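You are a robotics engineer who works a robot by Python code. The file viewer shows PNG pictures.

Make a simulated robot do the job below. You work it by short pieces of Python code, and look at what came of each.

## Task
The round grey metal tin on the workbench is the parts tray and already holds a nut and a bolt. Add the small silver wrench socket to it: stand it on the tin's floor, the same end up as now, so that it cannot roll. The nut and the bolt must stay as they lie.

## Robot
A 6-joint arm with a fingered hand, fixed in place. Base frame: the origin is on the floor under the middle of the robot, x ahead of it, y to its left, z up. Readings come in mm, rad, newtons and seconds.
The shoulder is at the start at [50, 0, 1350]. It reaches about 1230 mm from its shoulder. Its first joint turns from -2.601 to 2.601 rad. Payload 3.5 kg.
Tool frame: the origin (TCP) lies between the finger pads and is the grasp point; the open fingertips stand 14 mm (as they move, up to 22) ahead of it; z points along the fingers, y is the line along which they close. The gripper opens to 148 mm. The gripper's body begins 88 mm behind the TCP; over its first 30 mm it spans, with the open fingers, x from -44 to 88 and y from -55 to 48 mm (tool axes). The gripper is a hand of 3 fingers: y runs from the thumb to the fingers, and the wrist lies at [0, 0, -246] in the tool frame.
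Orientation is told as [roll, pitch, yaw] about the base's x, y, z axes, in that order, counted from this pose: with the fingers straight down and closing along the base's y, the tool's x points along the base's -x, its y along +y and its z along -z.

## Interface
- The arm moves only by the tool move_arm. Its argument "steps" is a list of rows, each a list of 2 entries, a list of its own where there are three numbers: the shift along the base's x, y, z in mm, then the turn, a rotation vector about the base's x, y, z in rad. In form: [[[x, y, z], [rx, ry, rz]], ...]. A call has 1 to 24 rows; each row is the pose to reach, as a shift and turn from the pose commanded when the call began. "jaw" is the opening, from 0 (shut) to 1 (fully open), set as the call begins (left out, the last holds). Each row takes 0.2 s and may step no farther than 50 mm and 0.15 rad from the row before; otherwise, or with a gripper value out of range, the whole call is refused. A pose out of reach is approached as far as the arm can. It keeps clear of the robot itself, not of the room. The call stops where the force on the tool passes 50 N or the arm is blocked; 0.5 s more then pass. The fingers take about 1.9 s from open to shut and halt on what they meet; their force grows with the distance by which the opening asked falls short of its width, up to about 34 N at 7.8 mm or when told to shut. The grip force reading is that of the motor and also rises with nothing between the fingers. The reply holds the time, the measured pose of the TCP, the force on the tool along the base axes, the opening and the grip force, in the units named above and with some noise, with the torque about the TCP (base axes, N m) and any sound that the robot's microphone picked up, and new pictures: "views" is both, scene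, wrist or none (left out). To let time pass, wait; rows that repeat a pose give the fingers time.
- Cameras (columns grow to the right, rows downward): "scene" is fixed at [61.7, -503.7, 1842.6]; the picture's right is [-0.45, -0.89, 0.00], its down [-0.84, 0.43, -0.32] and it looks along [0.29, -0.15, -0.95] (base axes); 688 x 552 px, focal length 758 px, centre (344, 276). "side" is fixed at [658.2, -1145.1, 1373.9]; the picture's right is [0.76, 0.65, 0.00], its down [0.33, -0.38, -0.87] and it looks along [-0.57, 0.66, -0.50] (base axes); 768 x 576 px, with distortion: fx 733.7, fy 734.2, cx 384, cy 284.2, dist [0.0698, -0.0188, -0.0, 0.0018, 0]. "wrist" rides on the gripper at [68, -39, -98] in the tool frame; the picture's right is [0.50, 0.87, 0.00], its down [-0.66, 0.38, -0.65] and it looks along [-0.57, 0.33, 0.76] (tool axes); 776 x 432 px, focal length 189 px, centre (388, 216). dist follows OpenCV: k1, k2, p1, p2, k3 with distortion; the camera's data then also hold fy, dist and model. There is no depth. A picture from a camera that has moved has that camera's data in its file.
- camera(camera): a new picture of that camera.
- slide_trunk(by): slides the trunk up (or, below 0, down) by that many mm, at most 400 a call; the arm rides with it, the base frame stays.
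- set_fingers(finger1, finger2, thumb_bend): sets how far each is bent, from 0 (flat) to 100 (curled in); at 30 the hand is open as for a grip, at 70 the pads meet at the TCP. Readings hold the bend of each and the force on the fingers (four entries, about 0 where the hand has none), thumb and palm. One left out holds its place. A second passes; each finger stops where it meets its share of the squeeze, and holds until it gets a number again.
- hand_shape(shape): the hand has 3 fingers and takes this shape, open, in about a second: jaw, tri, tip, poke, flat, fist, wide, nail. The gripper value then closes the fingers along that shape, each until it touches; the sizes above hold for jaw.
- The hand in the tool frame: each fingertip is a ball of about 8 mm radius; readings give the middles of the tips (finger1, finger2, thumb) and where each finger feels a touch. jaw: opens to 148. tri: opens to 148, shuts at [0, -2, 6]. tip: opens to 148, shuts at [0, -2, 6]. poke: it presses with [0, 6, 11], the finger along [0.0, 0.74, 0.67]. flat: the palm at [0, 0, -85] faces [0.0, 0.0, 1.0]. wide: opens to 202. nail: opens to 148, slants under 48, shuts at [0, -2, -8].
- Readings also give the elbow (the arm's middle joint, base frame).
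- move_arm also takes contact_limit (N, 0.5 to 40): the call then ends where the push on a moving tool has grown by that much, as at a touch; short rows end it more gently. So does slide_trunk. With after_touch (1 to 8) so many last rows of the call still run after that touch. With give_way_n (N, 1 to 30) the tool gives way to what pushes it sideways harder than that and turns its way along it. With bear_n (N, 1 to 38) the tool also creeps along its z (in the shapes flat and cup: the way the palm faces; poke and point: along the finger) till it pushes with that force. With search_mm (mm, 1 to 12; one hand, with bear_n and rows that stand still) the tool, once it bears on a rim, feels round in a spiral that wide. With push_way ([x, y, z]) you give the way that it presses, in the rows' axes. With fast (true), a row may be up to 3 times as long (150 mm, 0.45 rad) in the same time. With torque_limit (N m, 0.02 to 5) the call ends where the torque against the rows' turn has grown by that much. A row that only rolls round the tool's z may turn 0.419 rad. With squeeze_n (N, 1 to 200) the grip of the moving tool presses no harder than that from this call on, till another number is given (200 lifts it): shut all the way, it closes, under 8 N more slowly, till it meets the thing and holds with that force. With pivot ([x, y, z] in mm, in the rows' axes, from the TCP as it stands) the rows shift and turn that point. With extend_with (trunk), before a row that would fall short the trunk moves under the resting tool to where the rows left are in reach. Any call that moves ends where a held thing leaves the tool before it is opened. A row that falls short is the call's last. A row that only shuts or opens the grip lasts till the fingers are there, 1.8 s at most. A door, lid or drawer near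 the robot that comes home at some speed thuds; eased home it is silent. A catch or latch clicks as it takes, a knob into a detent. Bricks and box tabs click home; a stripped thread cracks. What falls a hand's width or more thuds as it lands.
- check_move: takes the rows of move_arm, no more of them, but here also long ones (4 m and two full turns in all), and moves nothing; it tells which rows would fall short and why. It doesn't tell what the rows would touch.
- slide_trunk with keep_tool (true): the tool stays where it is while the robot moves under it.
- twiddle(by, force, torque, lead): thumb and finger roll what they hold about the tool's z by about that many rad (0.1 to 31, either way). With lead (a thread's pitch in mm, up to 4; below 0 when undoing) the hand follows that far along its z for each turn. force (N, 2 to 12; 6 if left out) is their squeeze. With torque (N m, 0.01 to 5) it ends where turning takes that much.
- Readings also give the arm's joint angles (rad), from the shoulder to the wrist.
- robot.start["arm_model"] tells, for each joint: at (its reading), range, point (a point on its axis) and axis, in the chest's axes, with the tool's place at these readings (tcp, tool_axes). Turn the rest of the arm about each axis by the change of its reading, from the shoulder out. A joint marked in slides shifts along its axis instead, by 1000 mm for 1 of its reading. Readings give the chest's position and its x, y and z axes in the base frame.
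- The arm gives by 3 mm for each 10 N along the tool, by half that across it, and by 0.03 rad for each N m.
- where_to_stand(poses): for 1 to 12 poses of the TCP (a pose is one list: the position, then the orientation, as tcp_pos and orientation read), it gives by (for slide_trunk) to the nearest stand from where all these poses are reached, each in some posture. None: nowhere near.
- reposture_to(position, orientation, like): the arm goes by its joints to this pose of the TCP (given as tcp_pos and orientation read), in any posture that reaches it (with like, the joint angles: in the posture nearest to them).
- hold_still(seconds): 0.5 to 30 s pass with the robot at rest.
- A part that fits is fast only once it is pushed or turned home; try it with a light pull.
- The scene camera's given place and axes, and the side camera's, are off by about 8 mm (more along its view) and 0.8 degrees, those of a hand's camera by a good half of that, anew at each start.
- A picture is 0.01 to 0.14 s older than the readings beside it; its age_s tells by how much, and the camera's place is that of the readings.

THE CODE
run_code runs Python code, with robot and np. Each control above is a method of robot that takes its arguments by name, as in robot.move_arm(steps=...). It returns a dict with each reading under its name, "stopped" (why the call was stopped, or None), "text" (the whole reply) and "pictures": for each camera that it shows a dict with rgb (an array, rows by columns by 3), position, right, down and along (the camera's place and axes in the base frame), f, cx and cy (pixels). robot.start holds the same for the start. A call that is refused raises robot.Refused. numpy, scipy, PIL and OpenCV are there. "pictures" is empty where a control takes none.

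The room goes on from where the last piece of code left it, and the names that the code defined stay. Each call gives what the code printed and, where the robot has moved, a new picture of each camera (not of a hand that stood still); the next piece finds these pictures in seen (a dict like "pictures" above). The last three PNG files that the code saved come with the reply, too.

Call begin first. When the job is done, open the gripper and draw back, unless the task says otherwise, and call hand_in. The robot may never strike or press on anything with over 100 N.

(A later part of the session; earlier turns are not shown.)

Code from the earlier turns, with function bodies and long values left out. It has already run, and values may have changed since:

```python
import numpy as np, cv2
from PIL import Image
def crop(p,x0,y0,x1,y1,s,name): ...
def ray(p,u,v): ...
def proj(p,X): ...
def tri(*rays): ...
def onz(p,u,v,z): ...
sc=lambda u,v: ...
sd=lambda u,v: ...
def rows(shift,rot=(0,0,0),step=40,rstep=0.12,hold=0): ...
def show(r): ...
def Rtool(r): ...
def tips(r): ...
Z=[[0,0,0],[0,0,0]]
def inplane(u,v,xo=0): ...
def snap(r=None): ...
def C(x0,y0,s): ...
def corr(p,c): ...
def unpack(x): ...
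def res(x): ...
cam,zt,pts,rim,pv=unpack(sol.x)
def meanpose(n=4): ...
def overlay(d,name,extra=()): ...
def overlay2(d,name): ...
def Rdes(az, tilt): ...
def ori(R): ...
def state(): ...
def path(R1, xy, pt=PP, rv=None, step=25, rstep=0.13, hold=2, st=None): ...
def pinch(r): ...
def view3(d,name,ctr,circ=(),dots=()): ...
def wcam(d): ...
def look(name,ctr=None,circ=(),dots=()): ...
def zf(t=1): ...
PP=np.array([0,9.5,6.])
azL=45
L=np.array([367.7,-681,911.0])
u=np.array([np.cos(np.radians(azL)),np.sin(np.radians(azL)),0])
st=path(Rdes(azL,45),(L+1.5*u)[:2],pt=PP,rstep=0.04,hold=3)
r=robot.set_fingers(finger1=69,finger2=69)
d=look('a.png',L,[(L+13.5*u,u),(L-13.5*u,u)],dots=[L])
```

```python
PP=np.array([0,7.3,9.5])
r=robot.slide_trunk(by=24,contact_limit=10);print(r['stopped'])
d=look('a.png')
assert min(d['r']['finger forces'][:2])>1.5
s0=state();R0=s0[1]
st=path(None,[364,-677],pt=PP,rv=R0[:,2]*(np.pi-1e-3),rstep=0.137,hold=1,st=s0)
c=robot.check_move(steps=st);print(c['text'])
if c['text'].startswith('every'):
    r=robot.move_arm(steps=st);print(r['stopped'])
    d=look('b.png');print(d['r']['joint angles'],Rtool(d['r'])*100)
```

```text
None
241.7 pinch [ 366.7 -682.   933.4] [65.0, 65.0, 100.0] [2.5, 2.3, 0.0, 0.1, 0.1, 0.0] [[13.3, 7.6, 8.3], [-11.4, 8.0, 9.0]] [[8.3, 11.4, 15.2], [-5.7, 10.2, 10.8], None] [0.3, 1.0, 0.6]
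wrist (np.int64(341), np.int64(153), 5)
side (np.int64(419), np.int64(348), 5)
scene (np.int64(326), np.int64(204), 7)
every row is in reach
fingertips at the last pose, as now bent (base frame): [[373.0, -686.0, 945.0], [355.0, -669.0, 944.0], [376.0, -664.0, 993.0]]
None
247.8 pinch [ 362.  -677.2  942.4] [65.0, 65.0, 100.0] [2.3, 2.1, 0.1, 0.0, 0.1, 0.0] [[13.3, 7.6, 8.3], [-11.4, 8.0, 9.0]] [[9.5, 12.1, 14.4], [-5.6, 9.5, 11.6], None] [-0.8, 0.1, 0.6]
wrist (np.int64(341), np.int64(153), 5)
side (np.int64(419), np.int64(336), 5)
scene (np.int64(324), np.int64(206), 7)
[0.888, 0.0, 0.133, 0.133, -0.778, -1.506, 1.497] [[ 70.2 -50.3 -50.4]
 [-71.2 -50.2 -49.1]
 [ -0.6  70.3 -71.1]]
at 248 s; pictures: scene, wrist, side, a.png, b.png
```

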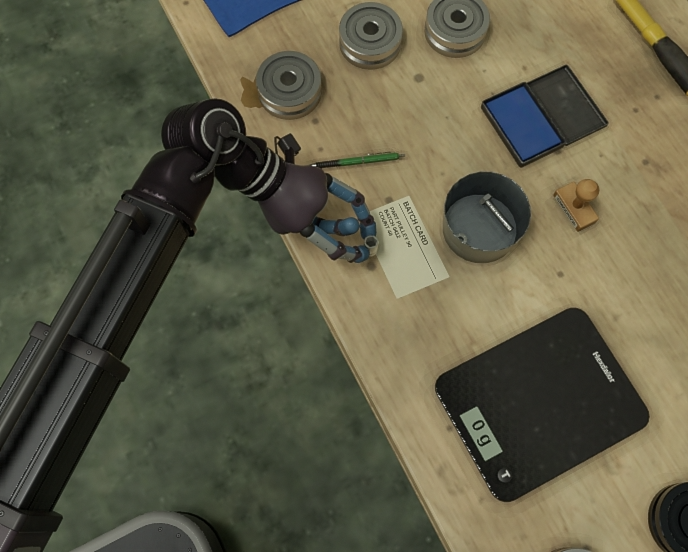

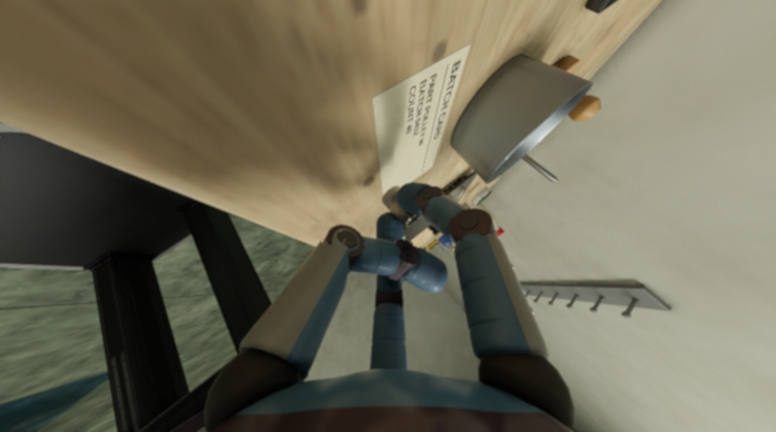

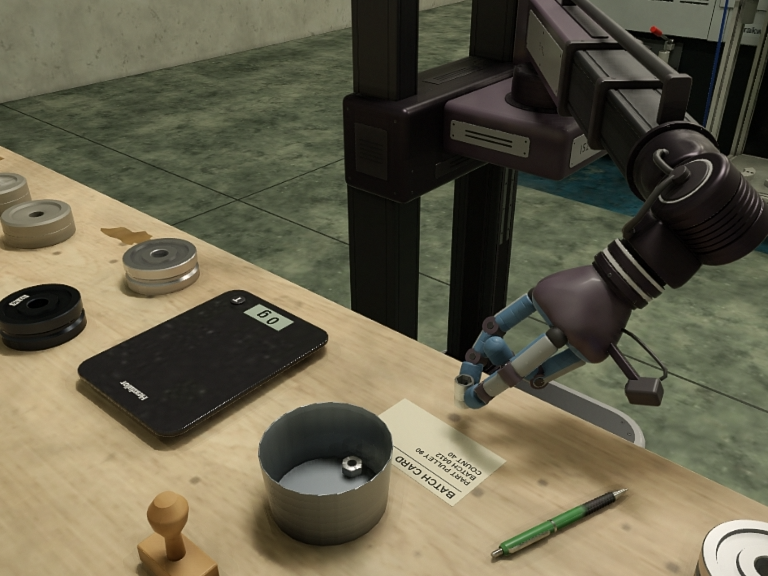

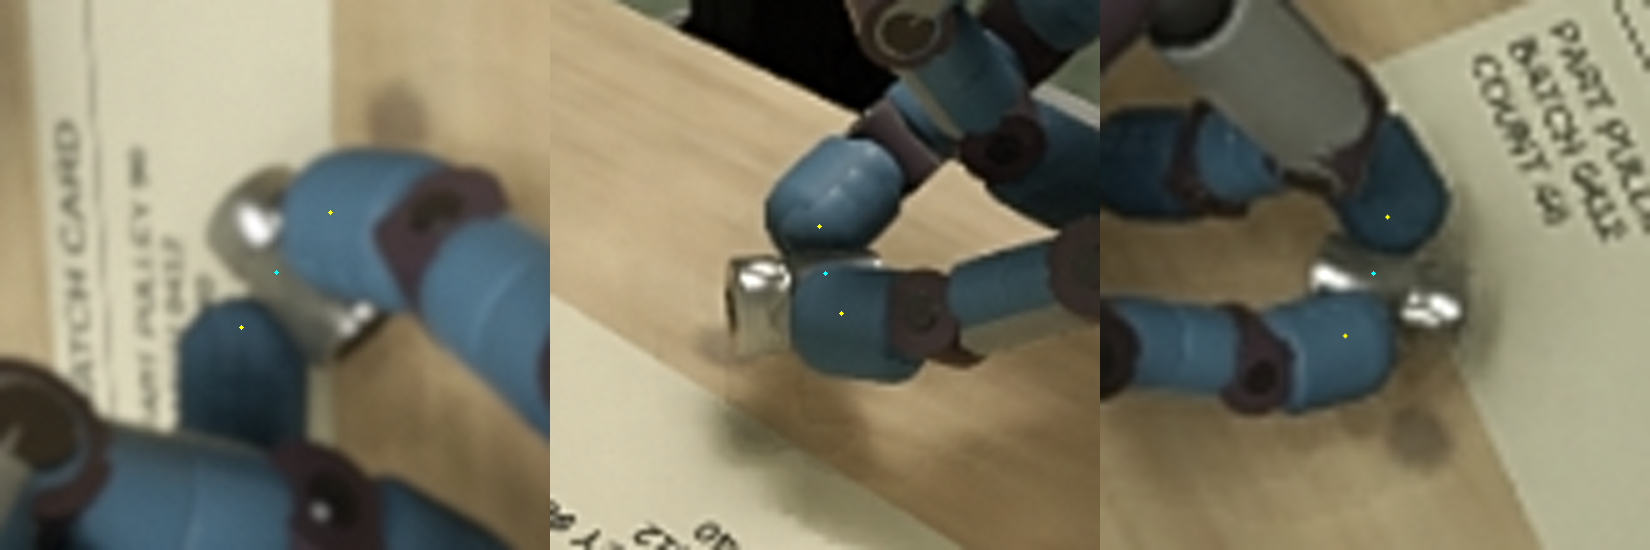

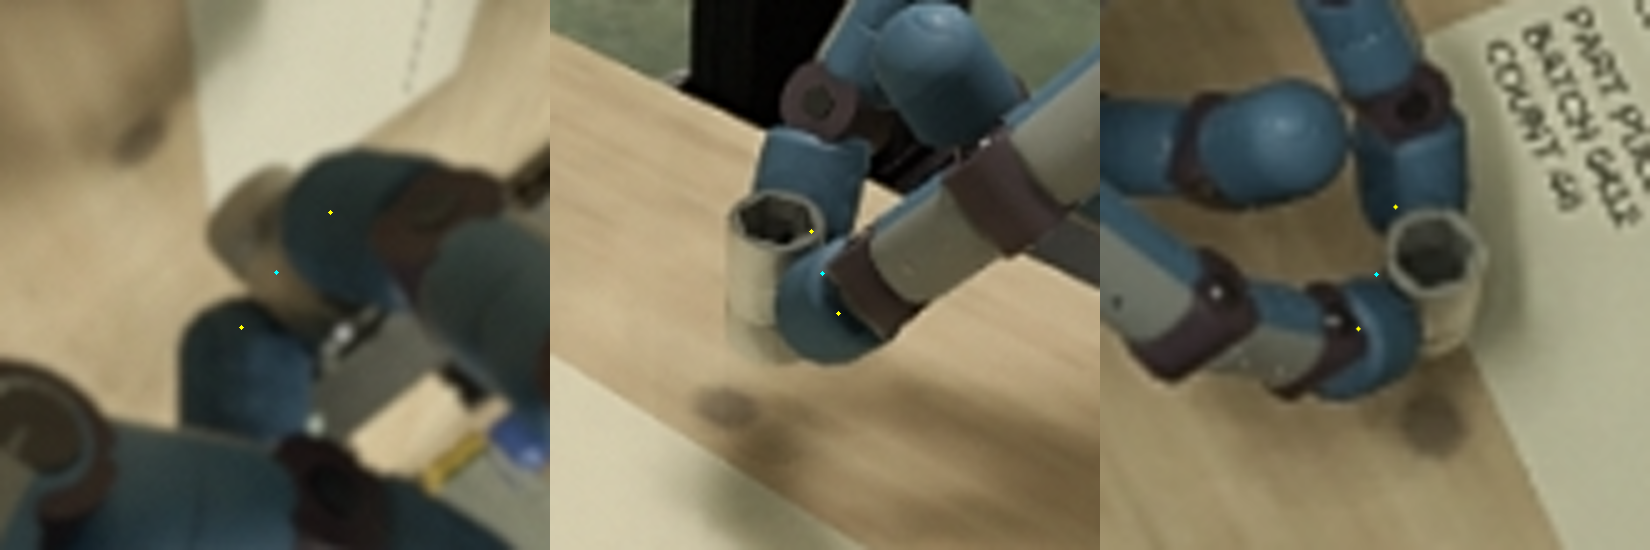

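```python
r=robot.slide_trunk(by=-17,contact_limit=1.5);print(r['stopped'],pinch(r),r['finger forces'])
r=robot.move_arm(steps=rows([2,6,0],step=2,hold=1));print(r['stopped'],pinch(r),r['finger forces'])
for i in range(8):
    r=robot.slide_trunk(by=-2,contact_limit=1.5);s_=r['stopped']
    r,f=zf(0.8);print(s_,pinch(r),f,r['finger forces'],r['fingertips'][:2])
    if f[2]>0.45 or pinch(r)[2]<915: break
d=look('a.png')
```

```text
None [ 362.6 -676.5  925.9] [2.3, 2.2, 0.0, 0.0, 0.1, 0.1]
None [ 365.4 -671.9  925.7] [2.4, 2.2, 0.0, 0.0, 0.0, 0.0]
None [ 365.3 -671.6  925.5] [-0.2  0.1 -0.3] [2.4, 2.2, 0.0, 0.1, 0.1, 0.0] [[13.3, 7.6, 8.3], [-11.4, 8.0, 9.0]]
None [ 365.3 -671.8  921. ] [-0.1 -0.1 -0.2] [2.4, 2.2, 0.0, 0.0, 0.0, 0.1] [[13.3, 7.6, 8.3], [-11.4, 8.0, 9.0]]
None [ 365.2 -671.   920.8] [ 0.2 -0.  -0.5] [2.3, 2.2, 0.1, 0.0, 0.0, 0.0] [[13.3, 7.6, 8.3], [-11.4, 8.0, 9.0]]
None [ 365.2 -670.9  917.8] [-0.1  0.2  0.1] [2.5, 2.2, 0.0, 0.0, 0.0, 0.0] [[13.3, 7.6, 8.3], [-11.4, 8.0, 9.0]]
None [ 364.8 -671.4  917.1] [-0.1 -0.  -0.2] [2.4, 2.1, 0.0, 0.0, 0.1, 0.1] [[13.3, 7.6, 8.3], [-11.4, 8.0, 9.0]]
the force on the tool changed by as much as was asked; the commanded pose is now the measured one [ 366.3 -670.9  916. ] [-0.1  0.1 -0.2] [2.9, 1.9, 0.1, 0.0, 0.1, 0.0] [[13.0, 8.3, 8.1], [-10.4, 10.0, 8.7]]
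the force on the tool changed by as much as was asked; the commanded pose is now the measured one [ 365.6 -671.2  915.6] [ 0.5 -0.1  0.1] [3.0, 2.5, 0.0, 0.1, 0.1, 0.0] [[10.3, 7.4, 7.3], [-8.6, 8.9, 8.9]]
the force on the tool changed by as much as was asked; the commanded pose is now the measured one [ 365.5 -671.2  915.2] [-0.1  0.2 -0. ] [3.1, 2.5, 0.0, 0.0, 0.0, 0.0] [[9.7, 9.5, 9.3], [-9.0, 8.5, 8.9]]
264.1 pinch [ 365.5 -671.2  915.2] [66.0, 66.0, 100.0] [3.1, 2.5, 0.1, 0.0, 0.1, 0.0] [[9.7, 9.5, 9.3], [-9.0, 8.5, 8.9]] [[7.6, 12.0, 16.7], [-5.5, 13.4, 18.1], None] [0.6, 0.4, -0.7]
wrist (np.int64(341), np.int64(153), 5)
side (np.int64(423), np.int64(357), 5)
scene (np.int64(319), np.int64(213), 7)
at 264 s; pictures: scene, wrist, side, a.png
```

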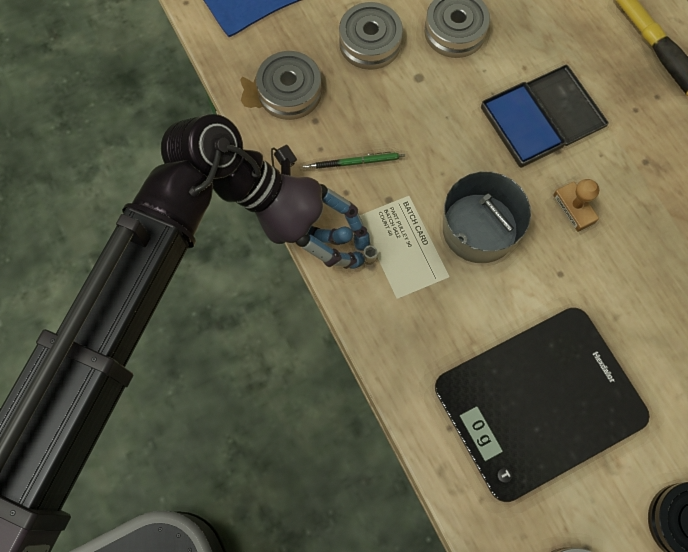

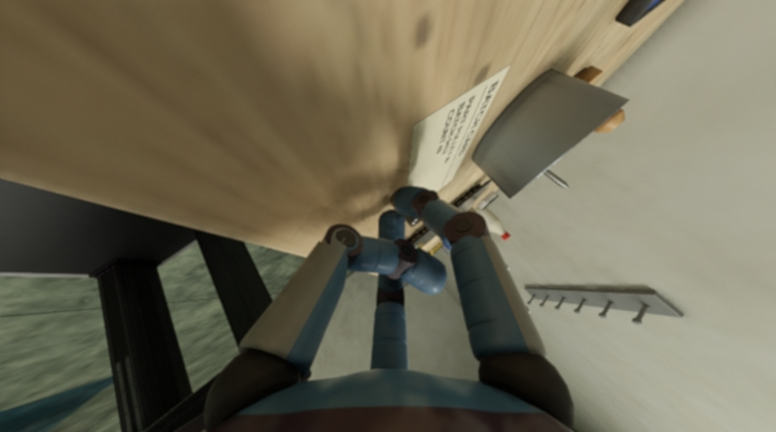

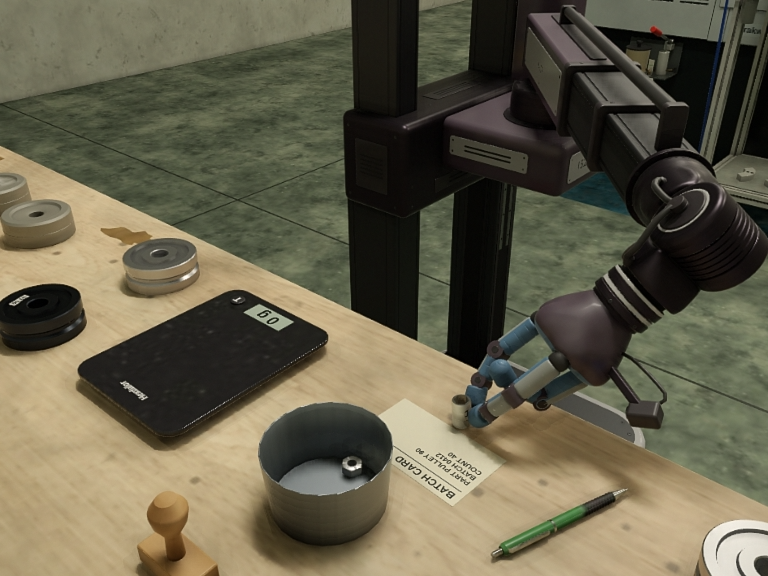

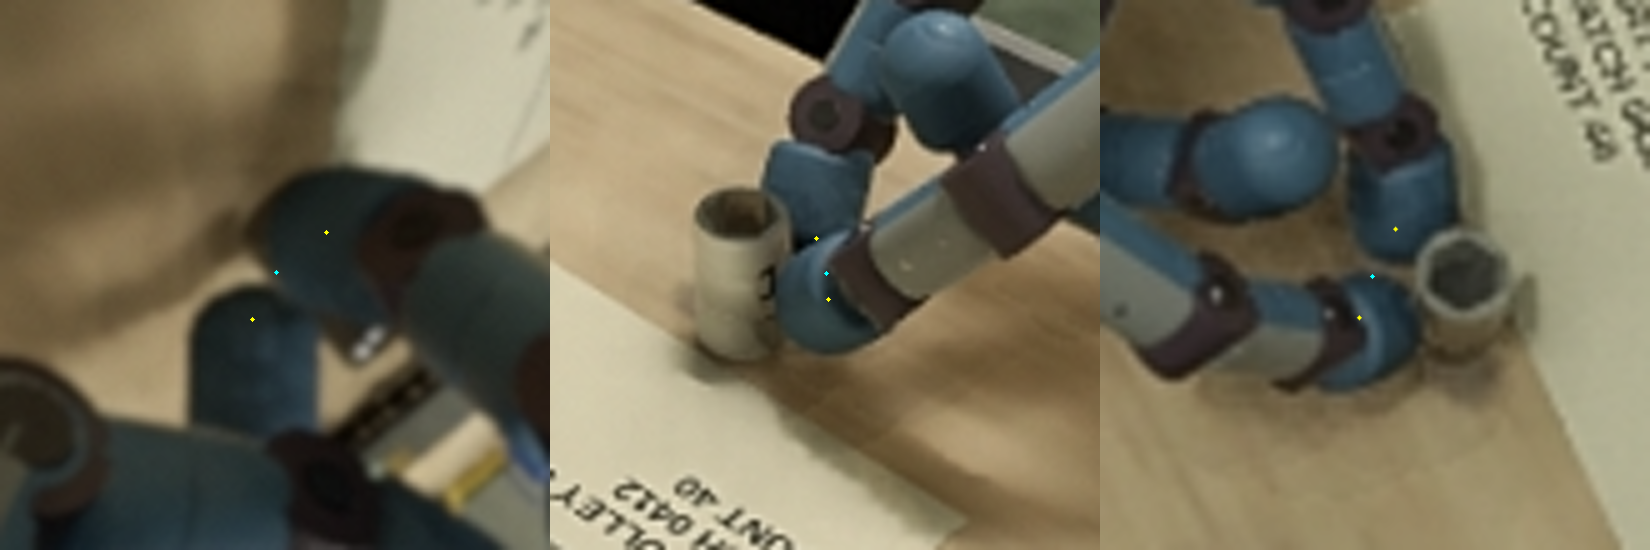

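```python
for b in (65.5,64):
    r=robot.set_fingers(finger1=b,finger2=b);print(r['bend'],r['finger forces'],r['fingertips'][:2])
d=look('a.png')
if max(d['r']['finger forces'][:2])<0.4:
    r=robot.move_arm(steps=rows([12,12,0],step=4,hold=1));print(r['stopped'])
    d=look('b.png')
```

```text
[65.0, 65.0, 99.0] [0.0, 0.0, 0.1, 0.0, 0.1, 0.0] [[15.0, 9.5, 6.3], [-14.5, 8.5, 5.4]]
[64.0, 64.0, 100.0] [0.0, 0.1, 0.0, 0.1, 0.0, 0.0] [[16.6, 9.5, 5.9], [-16.7, 9.8, 6.4]]
266.9 pinch [ 365.5 -671.2  915.2] [64.0, 64.0, 100.0] [0.1, 0.0, 0.0, 0.0, 0.0, 0.0] [[16.6, 9.5, 5.9], [-16.7, 9.8, 6.4]] None [-0.5, 0.3, -0.8]
wrist (np.int64(341), np.int64(153), 5)
side (np.int64(423), np.int64(357), 5)
scene (np.int64(319), np.int64(213), 7)
None
269.0 pinch [ 378.3 -659.   915.3] [64.0, 64.0, 100.0] [0.0, 0.0, 0.0, 0.1, 0.0, 0.1] [[16.6, 9.5, 5.9], [-16.7, 9.8, 6.4]] None [-0.3, 0.5, 0.3]
wrist (np.int64(341), np.int64(153), 5)
side (np.int64(442), np.int64(356), 5)
scene (np.int64(306), np.int64(209), 7)
at 269 s; pictures: scene, wrist, side, a.png, b.png
```

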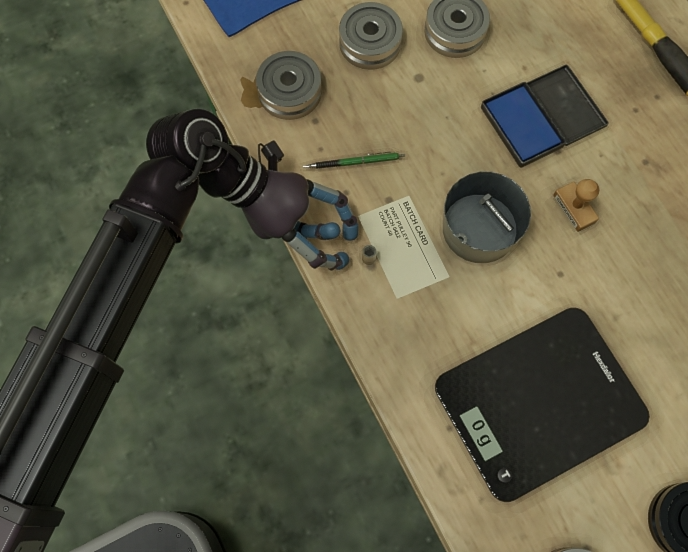

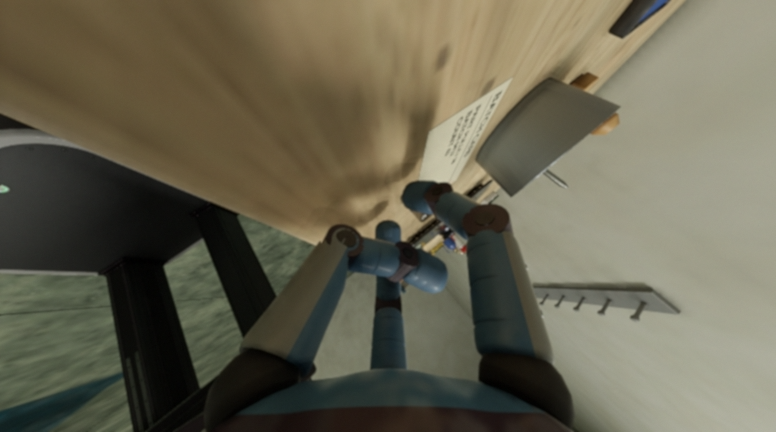

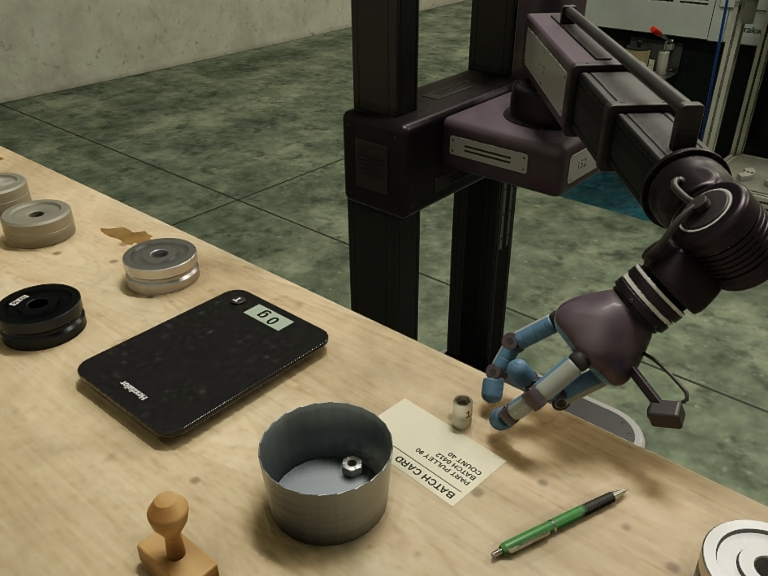

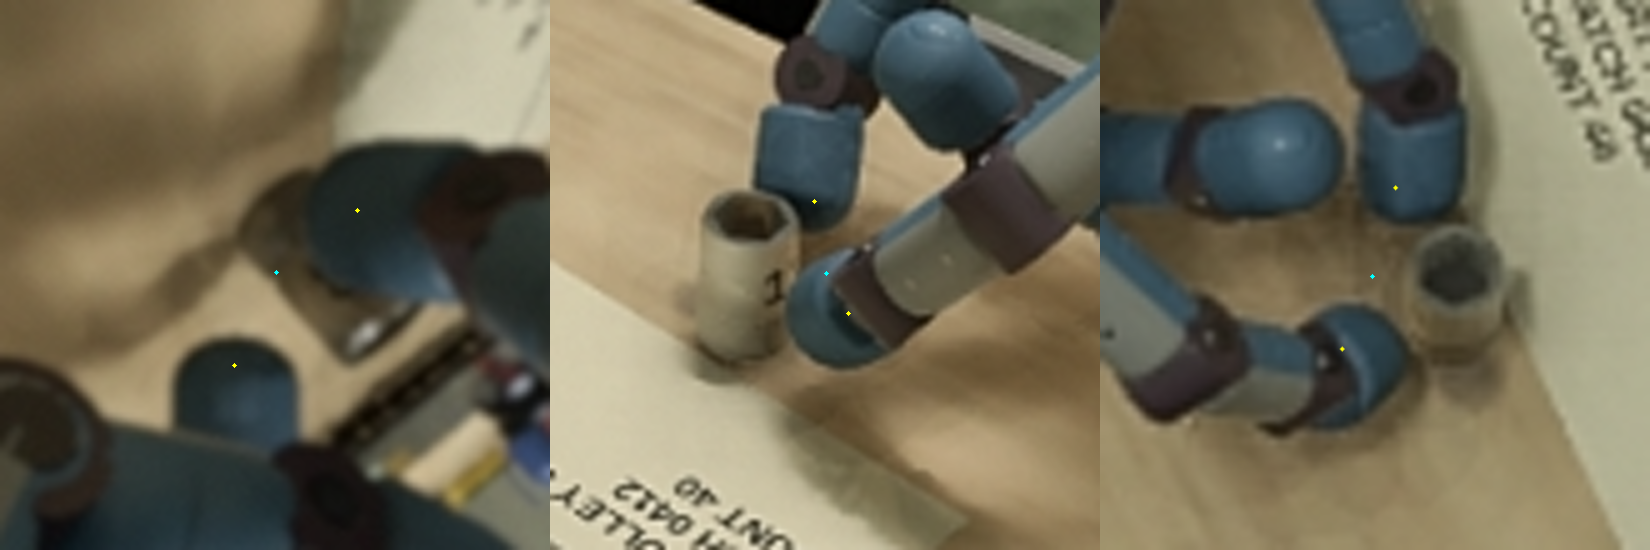

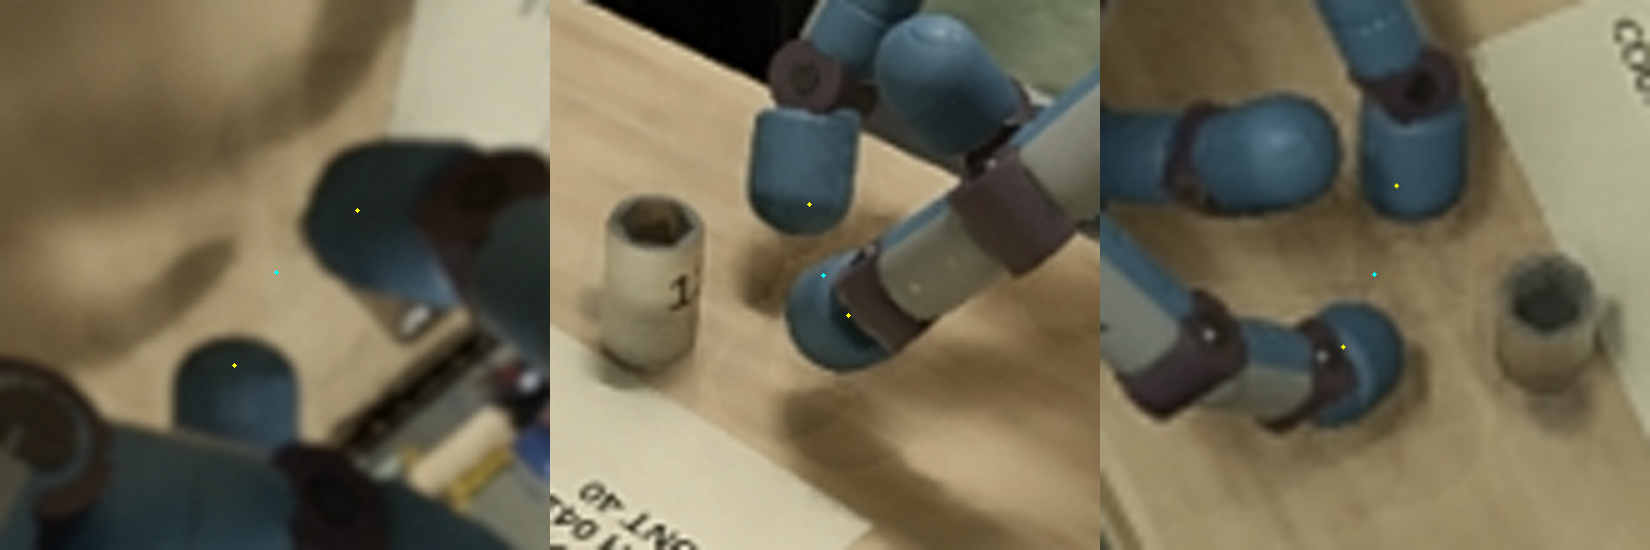

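```python
qs=corr(d['side'],cam['side']);qc=corr(d['scene'],cam['scene'])
S3,e=tri(ray(qs,442+(656-550)/5,356+221/5),ray(qc,306+(1548-1100)*546/550/7,209+297*546/550/7));print(S3,e)
r=robot.slide_trunk(by=40,contact_limit=3);print(r['stopped'])
r=robot.slide_trunk(by=125);print(r['stopped'],pinch(r))
PP=np.array([0,0,6.])
st=path(Rdes(317,0),S3[:2],pt=PP);c=robot.check_move(steps=st);print(len(st),c['text'])
if c['text'].startswith('every'):
    r=robot.move_arm(steps=st);print(r['stopped'],r['tcp_pos'],r['orientation'])
    r=robot.hand_shape(shape='tip');print(r['fingertips'])
    r=robot.move_arm(steps=[Z]*10,jaw=0.24,squeeze_n=200);print(r['fingertips'],r['opening'])
    r=robot.slide_trunk(by=float(950-r['tcp_pos'][2]),contact_limit=2);print(r['stopped'],r['tcp_pos'])
    d=look('a.png',S3,[(S3,(0,0,1))]);print(d['r']['joint angles'])
```

```text
[ 354.8 -682.7  930.5] [0.07336909163800086, 0.07336909163781345]
None
None [ 377.2 -660.2 1081.2]
16 every row is in reach
fingertips at the last pose, as now bent (base frame): [[375.0, -676.0, 1005.0], [352.0, -701.0, 1005.0], [377.0, -701.0, 1049.0]]
None [355.5, -683.3, 1011.5] [0.001, -0.004, -2.32]
[[38.6, 22.2, 5.6], [-38.3, 22.5, 5.8], [0.7, -40.9, 5.9]]
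[[21.5, 11.6, 5.2], [-21.9, 12.7, 5.8], [-0.3, -26.5, 6.0]] 34.3
None [355.2, -682.1, 950.2]
287.5 pinch [ 355.2 -682.1  944.2] [61.0, 61.0, 60.0] [0.0, 0.0, 0.0, 0.0, 0.1, 0.0] [[21.5, 11.6, 5.2], [-21.9, 12.7, 5.8]] None [-0.2, -0.6, -0.2]
wrist (np.int64(332), np.int64(141), 5)
side (np.int64(408), np.int64(345), 5)
scene (np.int64(330), np.int64(212), 7)
[1.148, 0.0, 0.154, 0.154, -0.003, -1.569, -0.398]
at 288 s; pictures: scene, wrist, side, a.png
```

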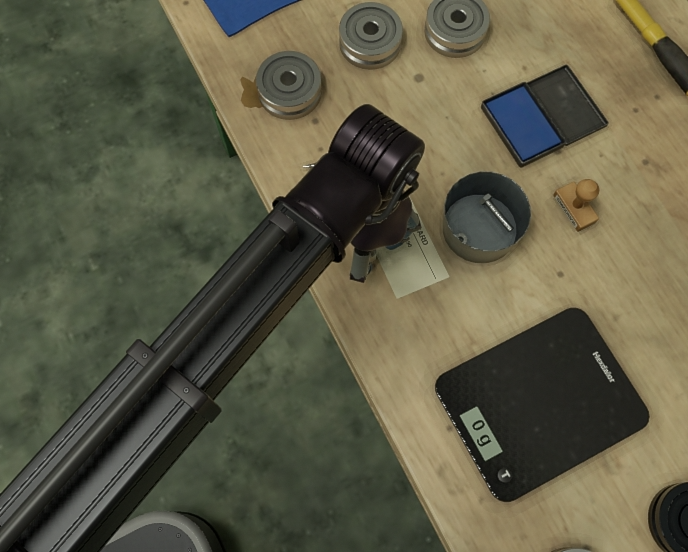

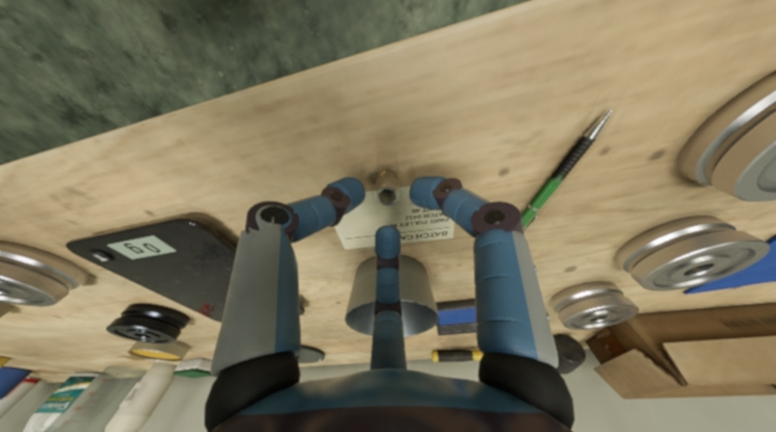

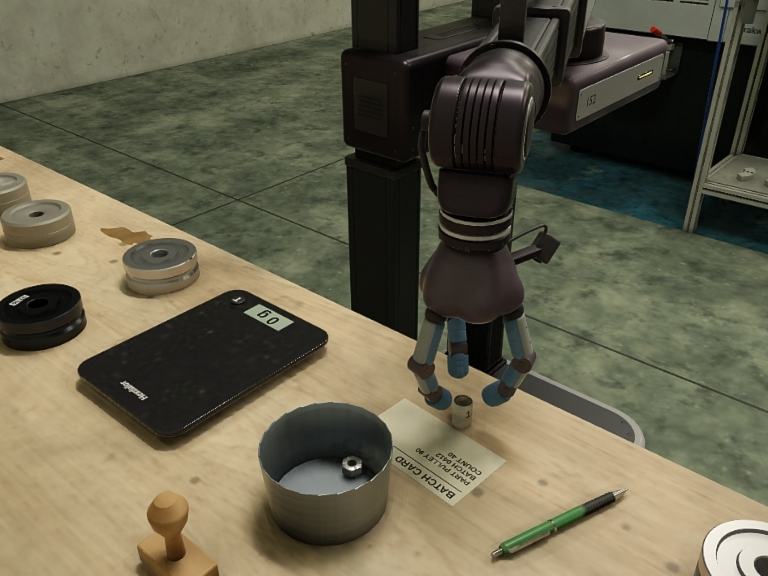

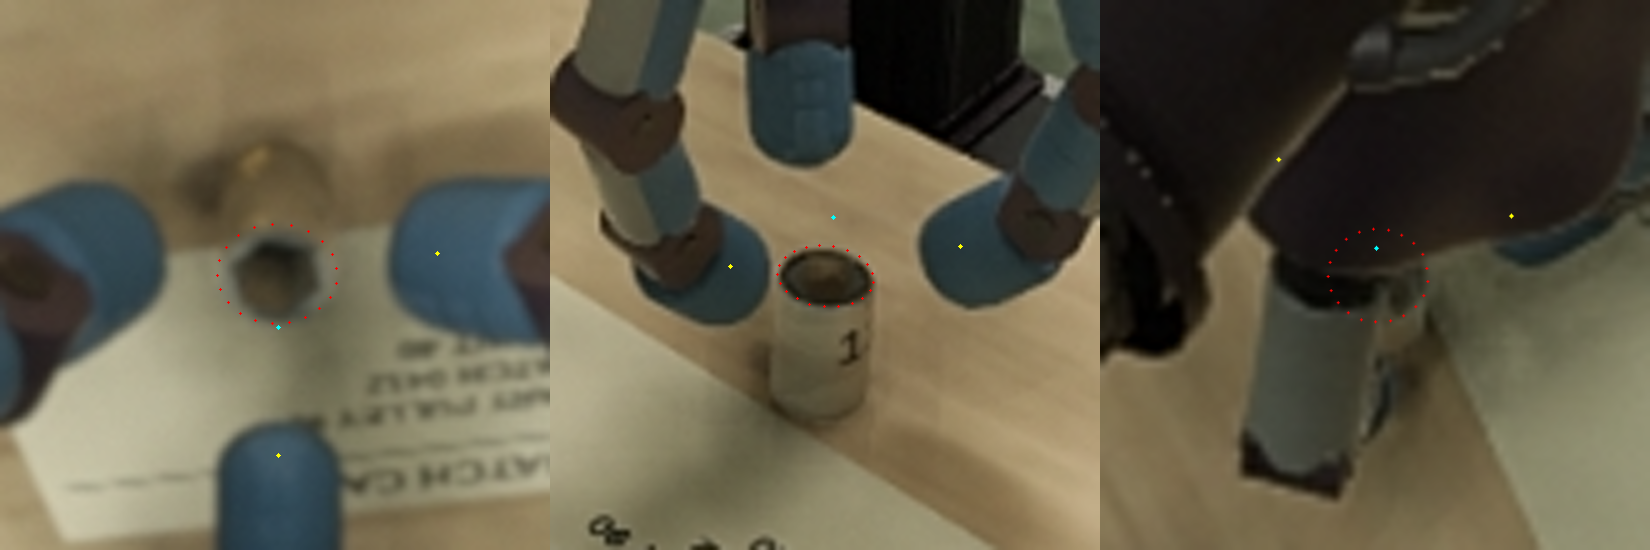

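```python
r=robot.slide_trunk(by=-23.5,contact_limit=2);print(r['stopped'],r['tcp_pos'])
r=robot.move_arm(steps=[Z]*6,jaw=24/148,squeeze_n=6)
d=snap();d['wrist']=wcam(d);show(d['r'])
def close2(d,name):
    out=[]
    q=corr(d['side'],cam['side']);u,v=np.round(proj(q,pinch(d['r']))).astype(int)
    out=[cv2.resize(d['wrist']['rgb'][165:245,348:428],None,fx=9,fy=9,interpolation=cv2.INTER_CUBIC),cv2.resize(d['side']['rgb'][v-40:v+40,u-40:u+40],None,fx=9,fy=9,interpolation=cv2.INTER_CUBIC)]
    Image.fromarray(np.hstack(out)).save(name)
close2(d,'a.png')
view3(d,'b.png',S3,[(S3,(0,0,1))])
```

```text
None [357.5, -681.8, 925.2]
stopped None
time 291.9
tcp_pos [357.3, -682.0, 925.2]
orientation [0.001, -0.004, -2.322]
force [-0.3, 0.1, 0.0]
wrist_torque [0.01, 0.0, 0.03]
opening 24.5
grasp_force 0.2
bend [64.0, 64.0, 63.0]
finger forces [0.0, 0.1, 0.0, 0.0, 0.0, 0.1]
fingertips [[16.8, 10.1, 6.1], [-17.6, 10.2, 5.5], [0.0, -20.6, 6.0]]
joint angles [1.148, 0.0, 0.154, 0.154, -0.003, -1.569, -0.398]
chest position [-0.0, -0.2, 1172.1]
wrist (np.int64(329), np.int64(163), 5)
side (np.int64(408), np.int64(345), 5)
scene (np.int64(330), np.int64(212), 7)
at 292 s; pictures: scene, wrist, side, a.png, b.png
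```

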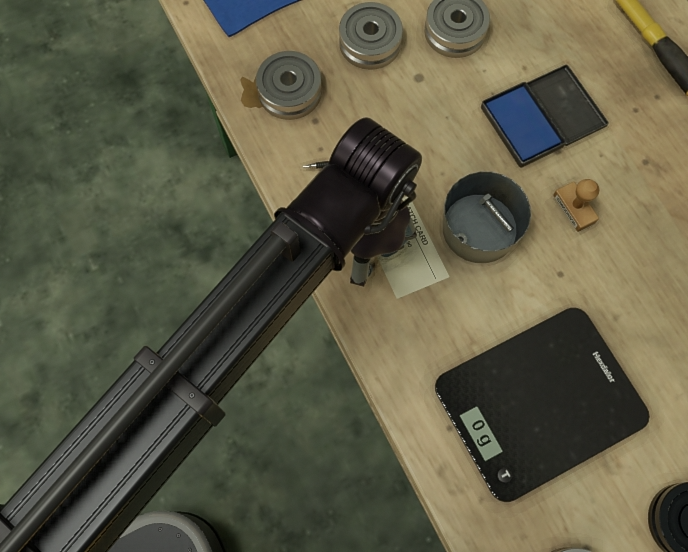

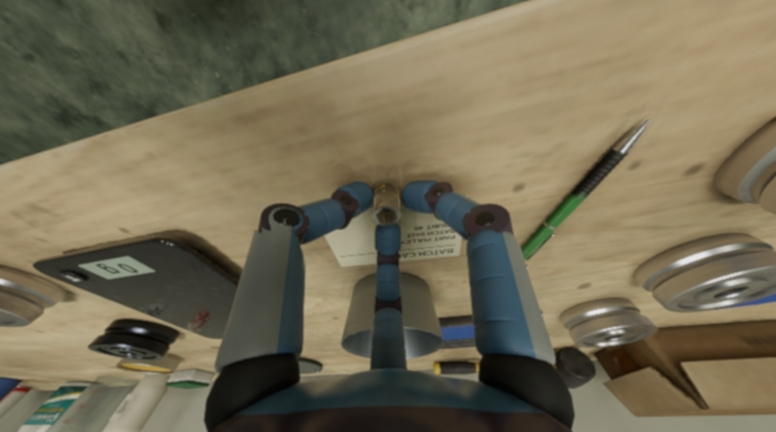

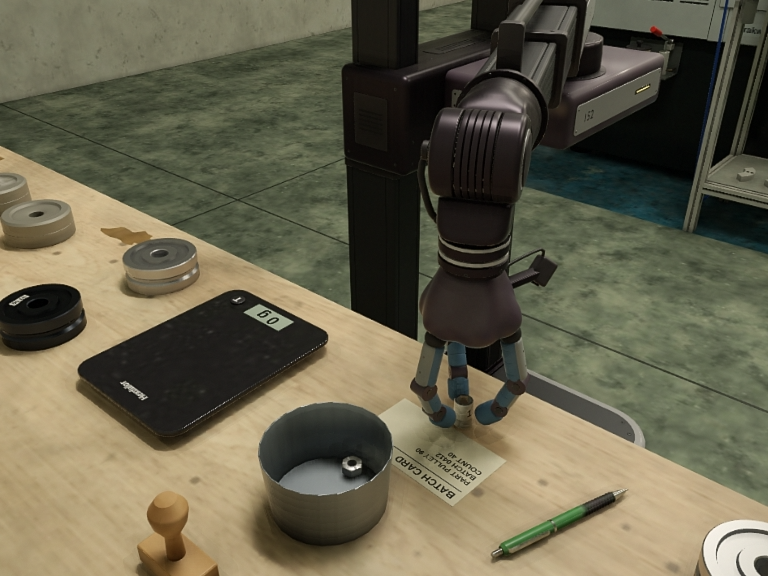

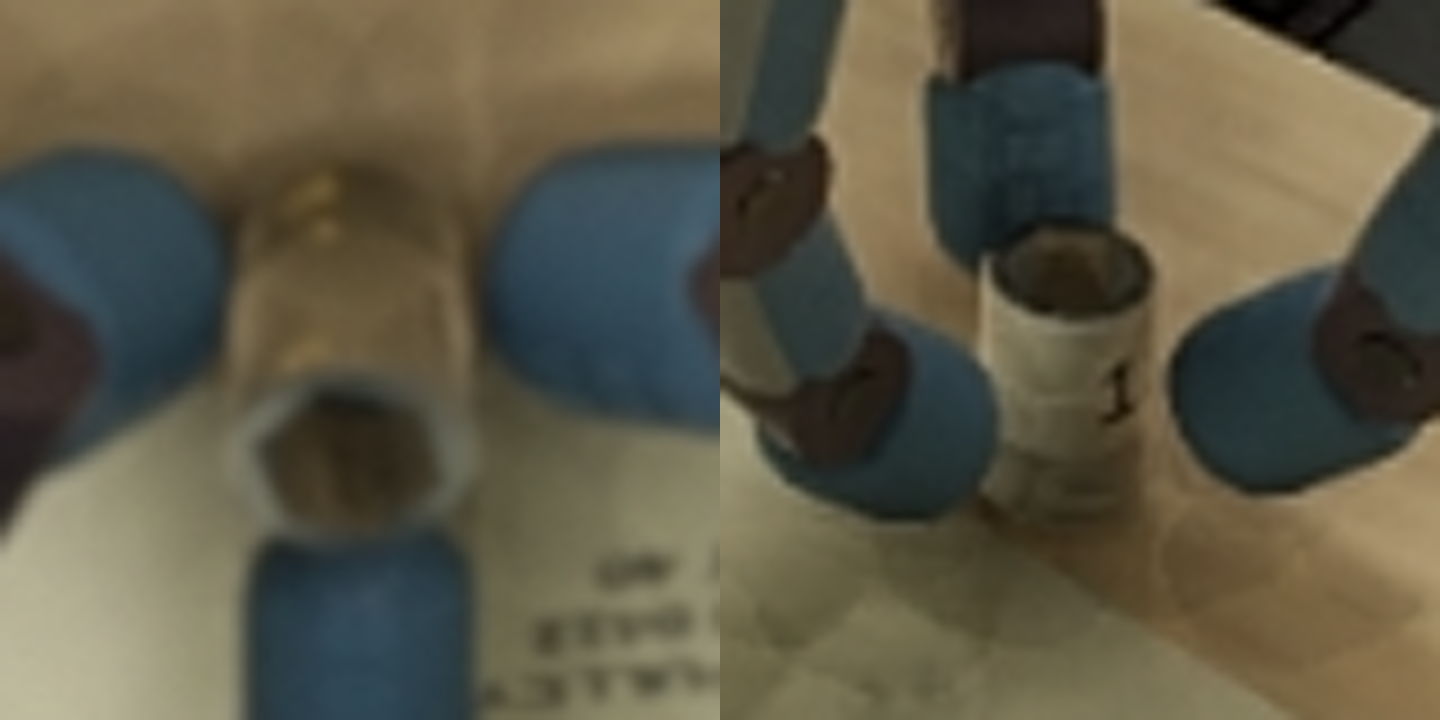

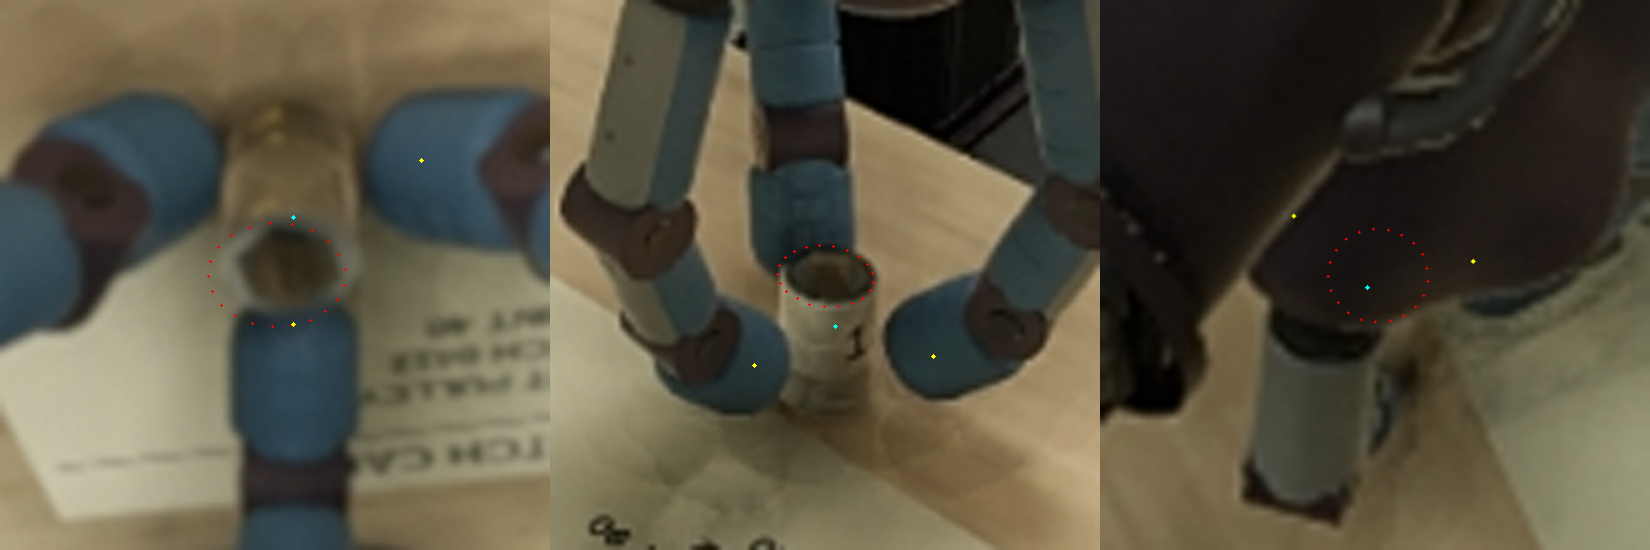

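```python
r=robot.slide_trunk(by=2,contact_limit=3);print(r['stopped'],r['tcp_pos'])
d=snap();d['wrist']=wcam(d);close2(d,'a.png')
r=robot.move_arm(steps=[Z]*10,jaw=0,squeeze_n=6);print(r['text'])
d=snap();d['wrist']=wcam(d);close2(d,'b.png');dg=d
```

```text
None [354.5, -681.9, 928.3]
time: 295.9
tcp_pos: [354.5, -682.0, 928.2]
orientation: [0.001, -0.004, -2.322]
force: [-0.1, 0.6, 0.7]
mean force: [0.08, -0.08, 0.17]
wrist_torque: [0.01, 0.02, 0.01]
opening: 14.6
grasp_force: 6.2
shape: tip
bend: [67.0, 67.0, 66.0]
finger forces: [4.5, 4.4, 0.0, 0.0, 4.5, 0.1]
fingertips: [[13.4, 6.9, 5.4], [-12.5, 6.7, 4.5], [0.0, -14.3, 5.9]]
touch: [[8.9, 4.8, 4.9], [-8.7, 5.2, 6.0], [-0.4, -7.6, 5.2]]
joint angles: [1.148, 0.0, 0.154, 0.154, -0.003, -1.569, -0.398]
elbow: [315.8, -588.8, 1172.8]
joints allow a turn about the tool's z of: [3.316, -2.618]
trunk travel left (down, up): [-689.0, 281.0]
chest position: [-0.4, 1.0, 1173.5]
chest axes: [[1.0, 0.0, 0.0], [0.0, 1.0, 0.0001], [0.0, -0.0001, 1.0]]
at 296 s; pictures: scene, wrist, side, a.png, b.png
```

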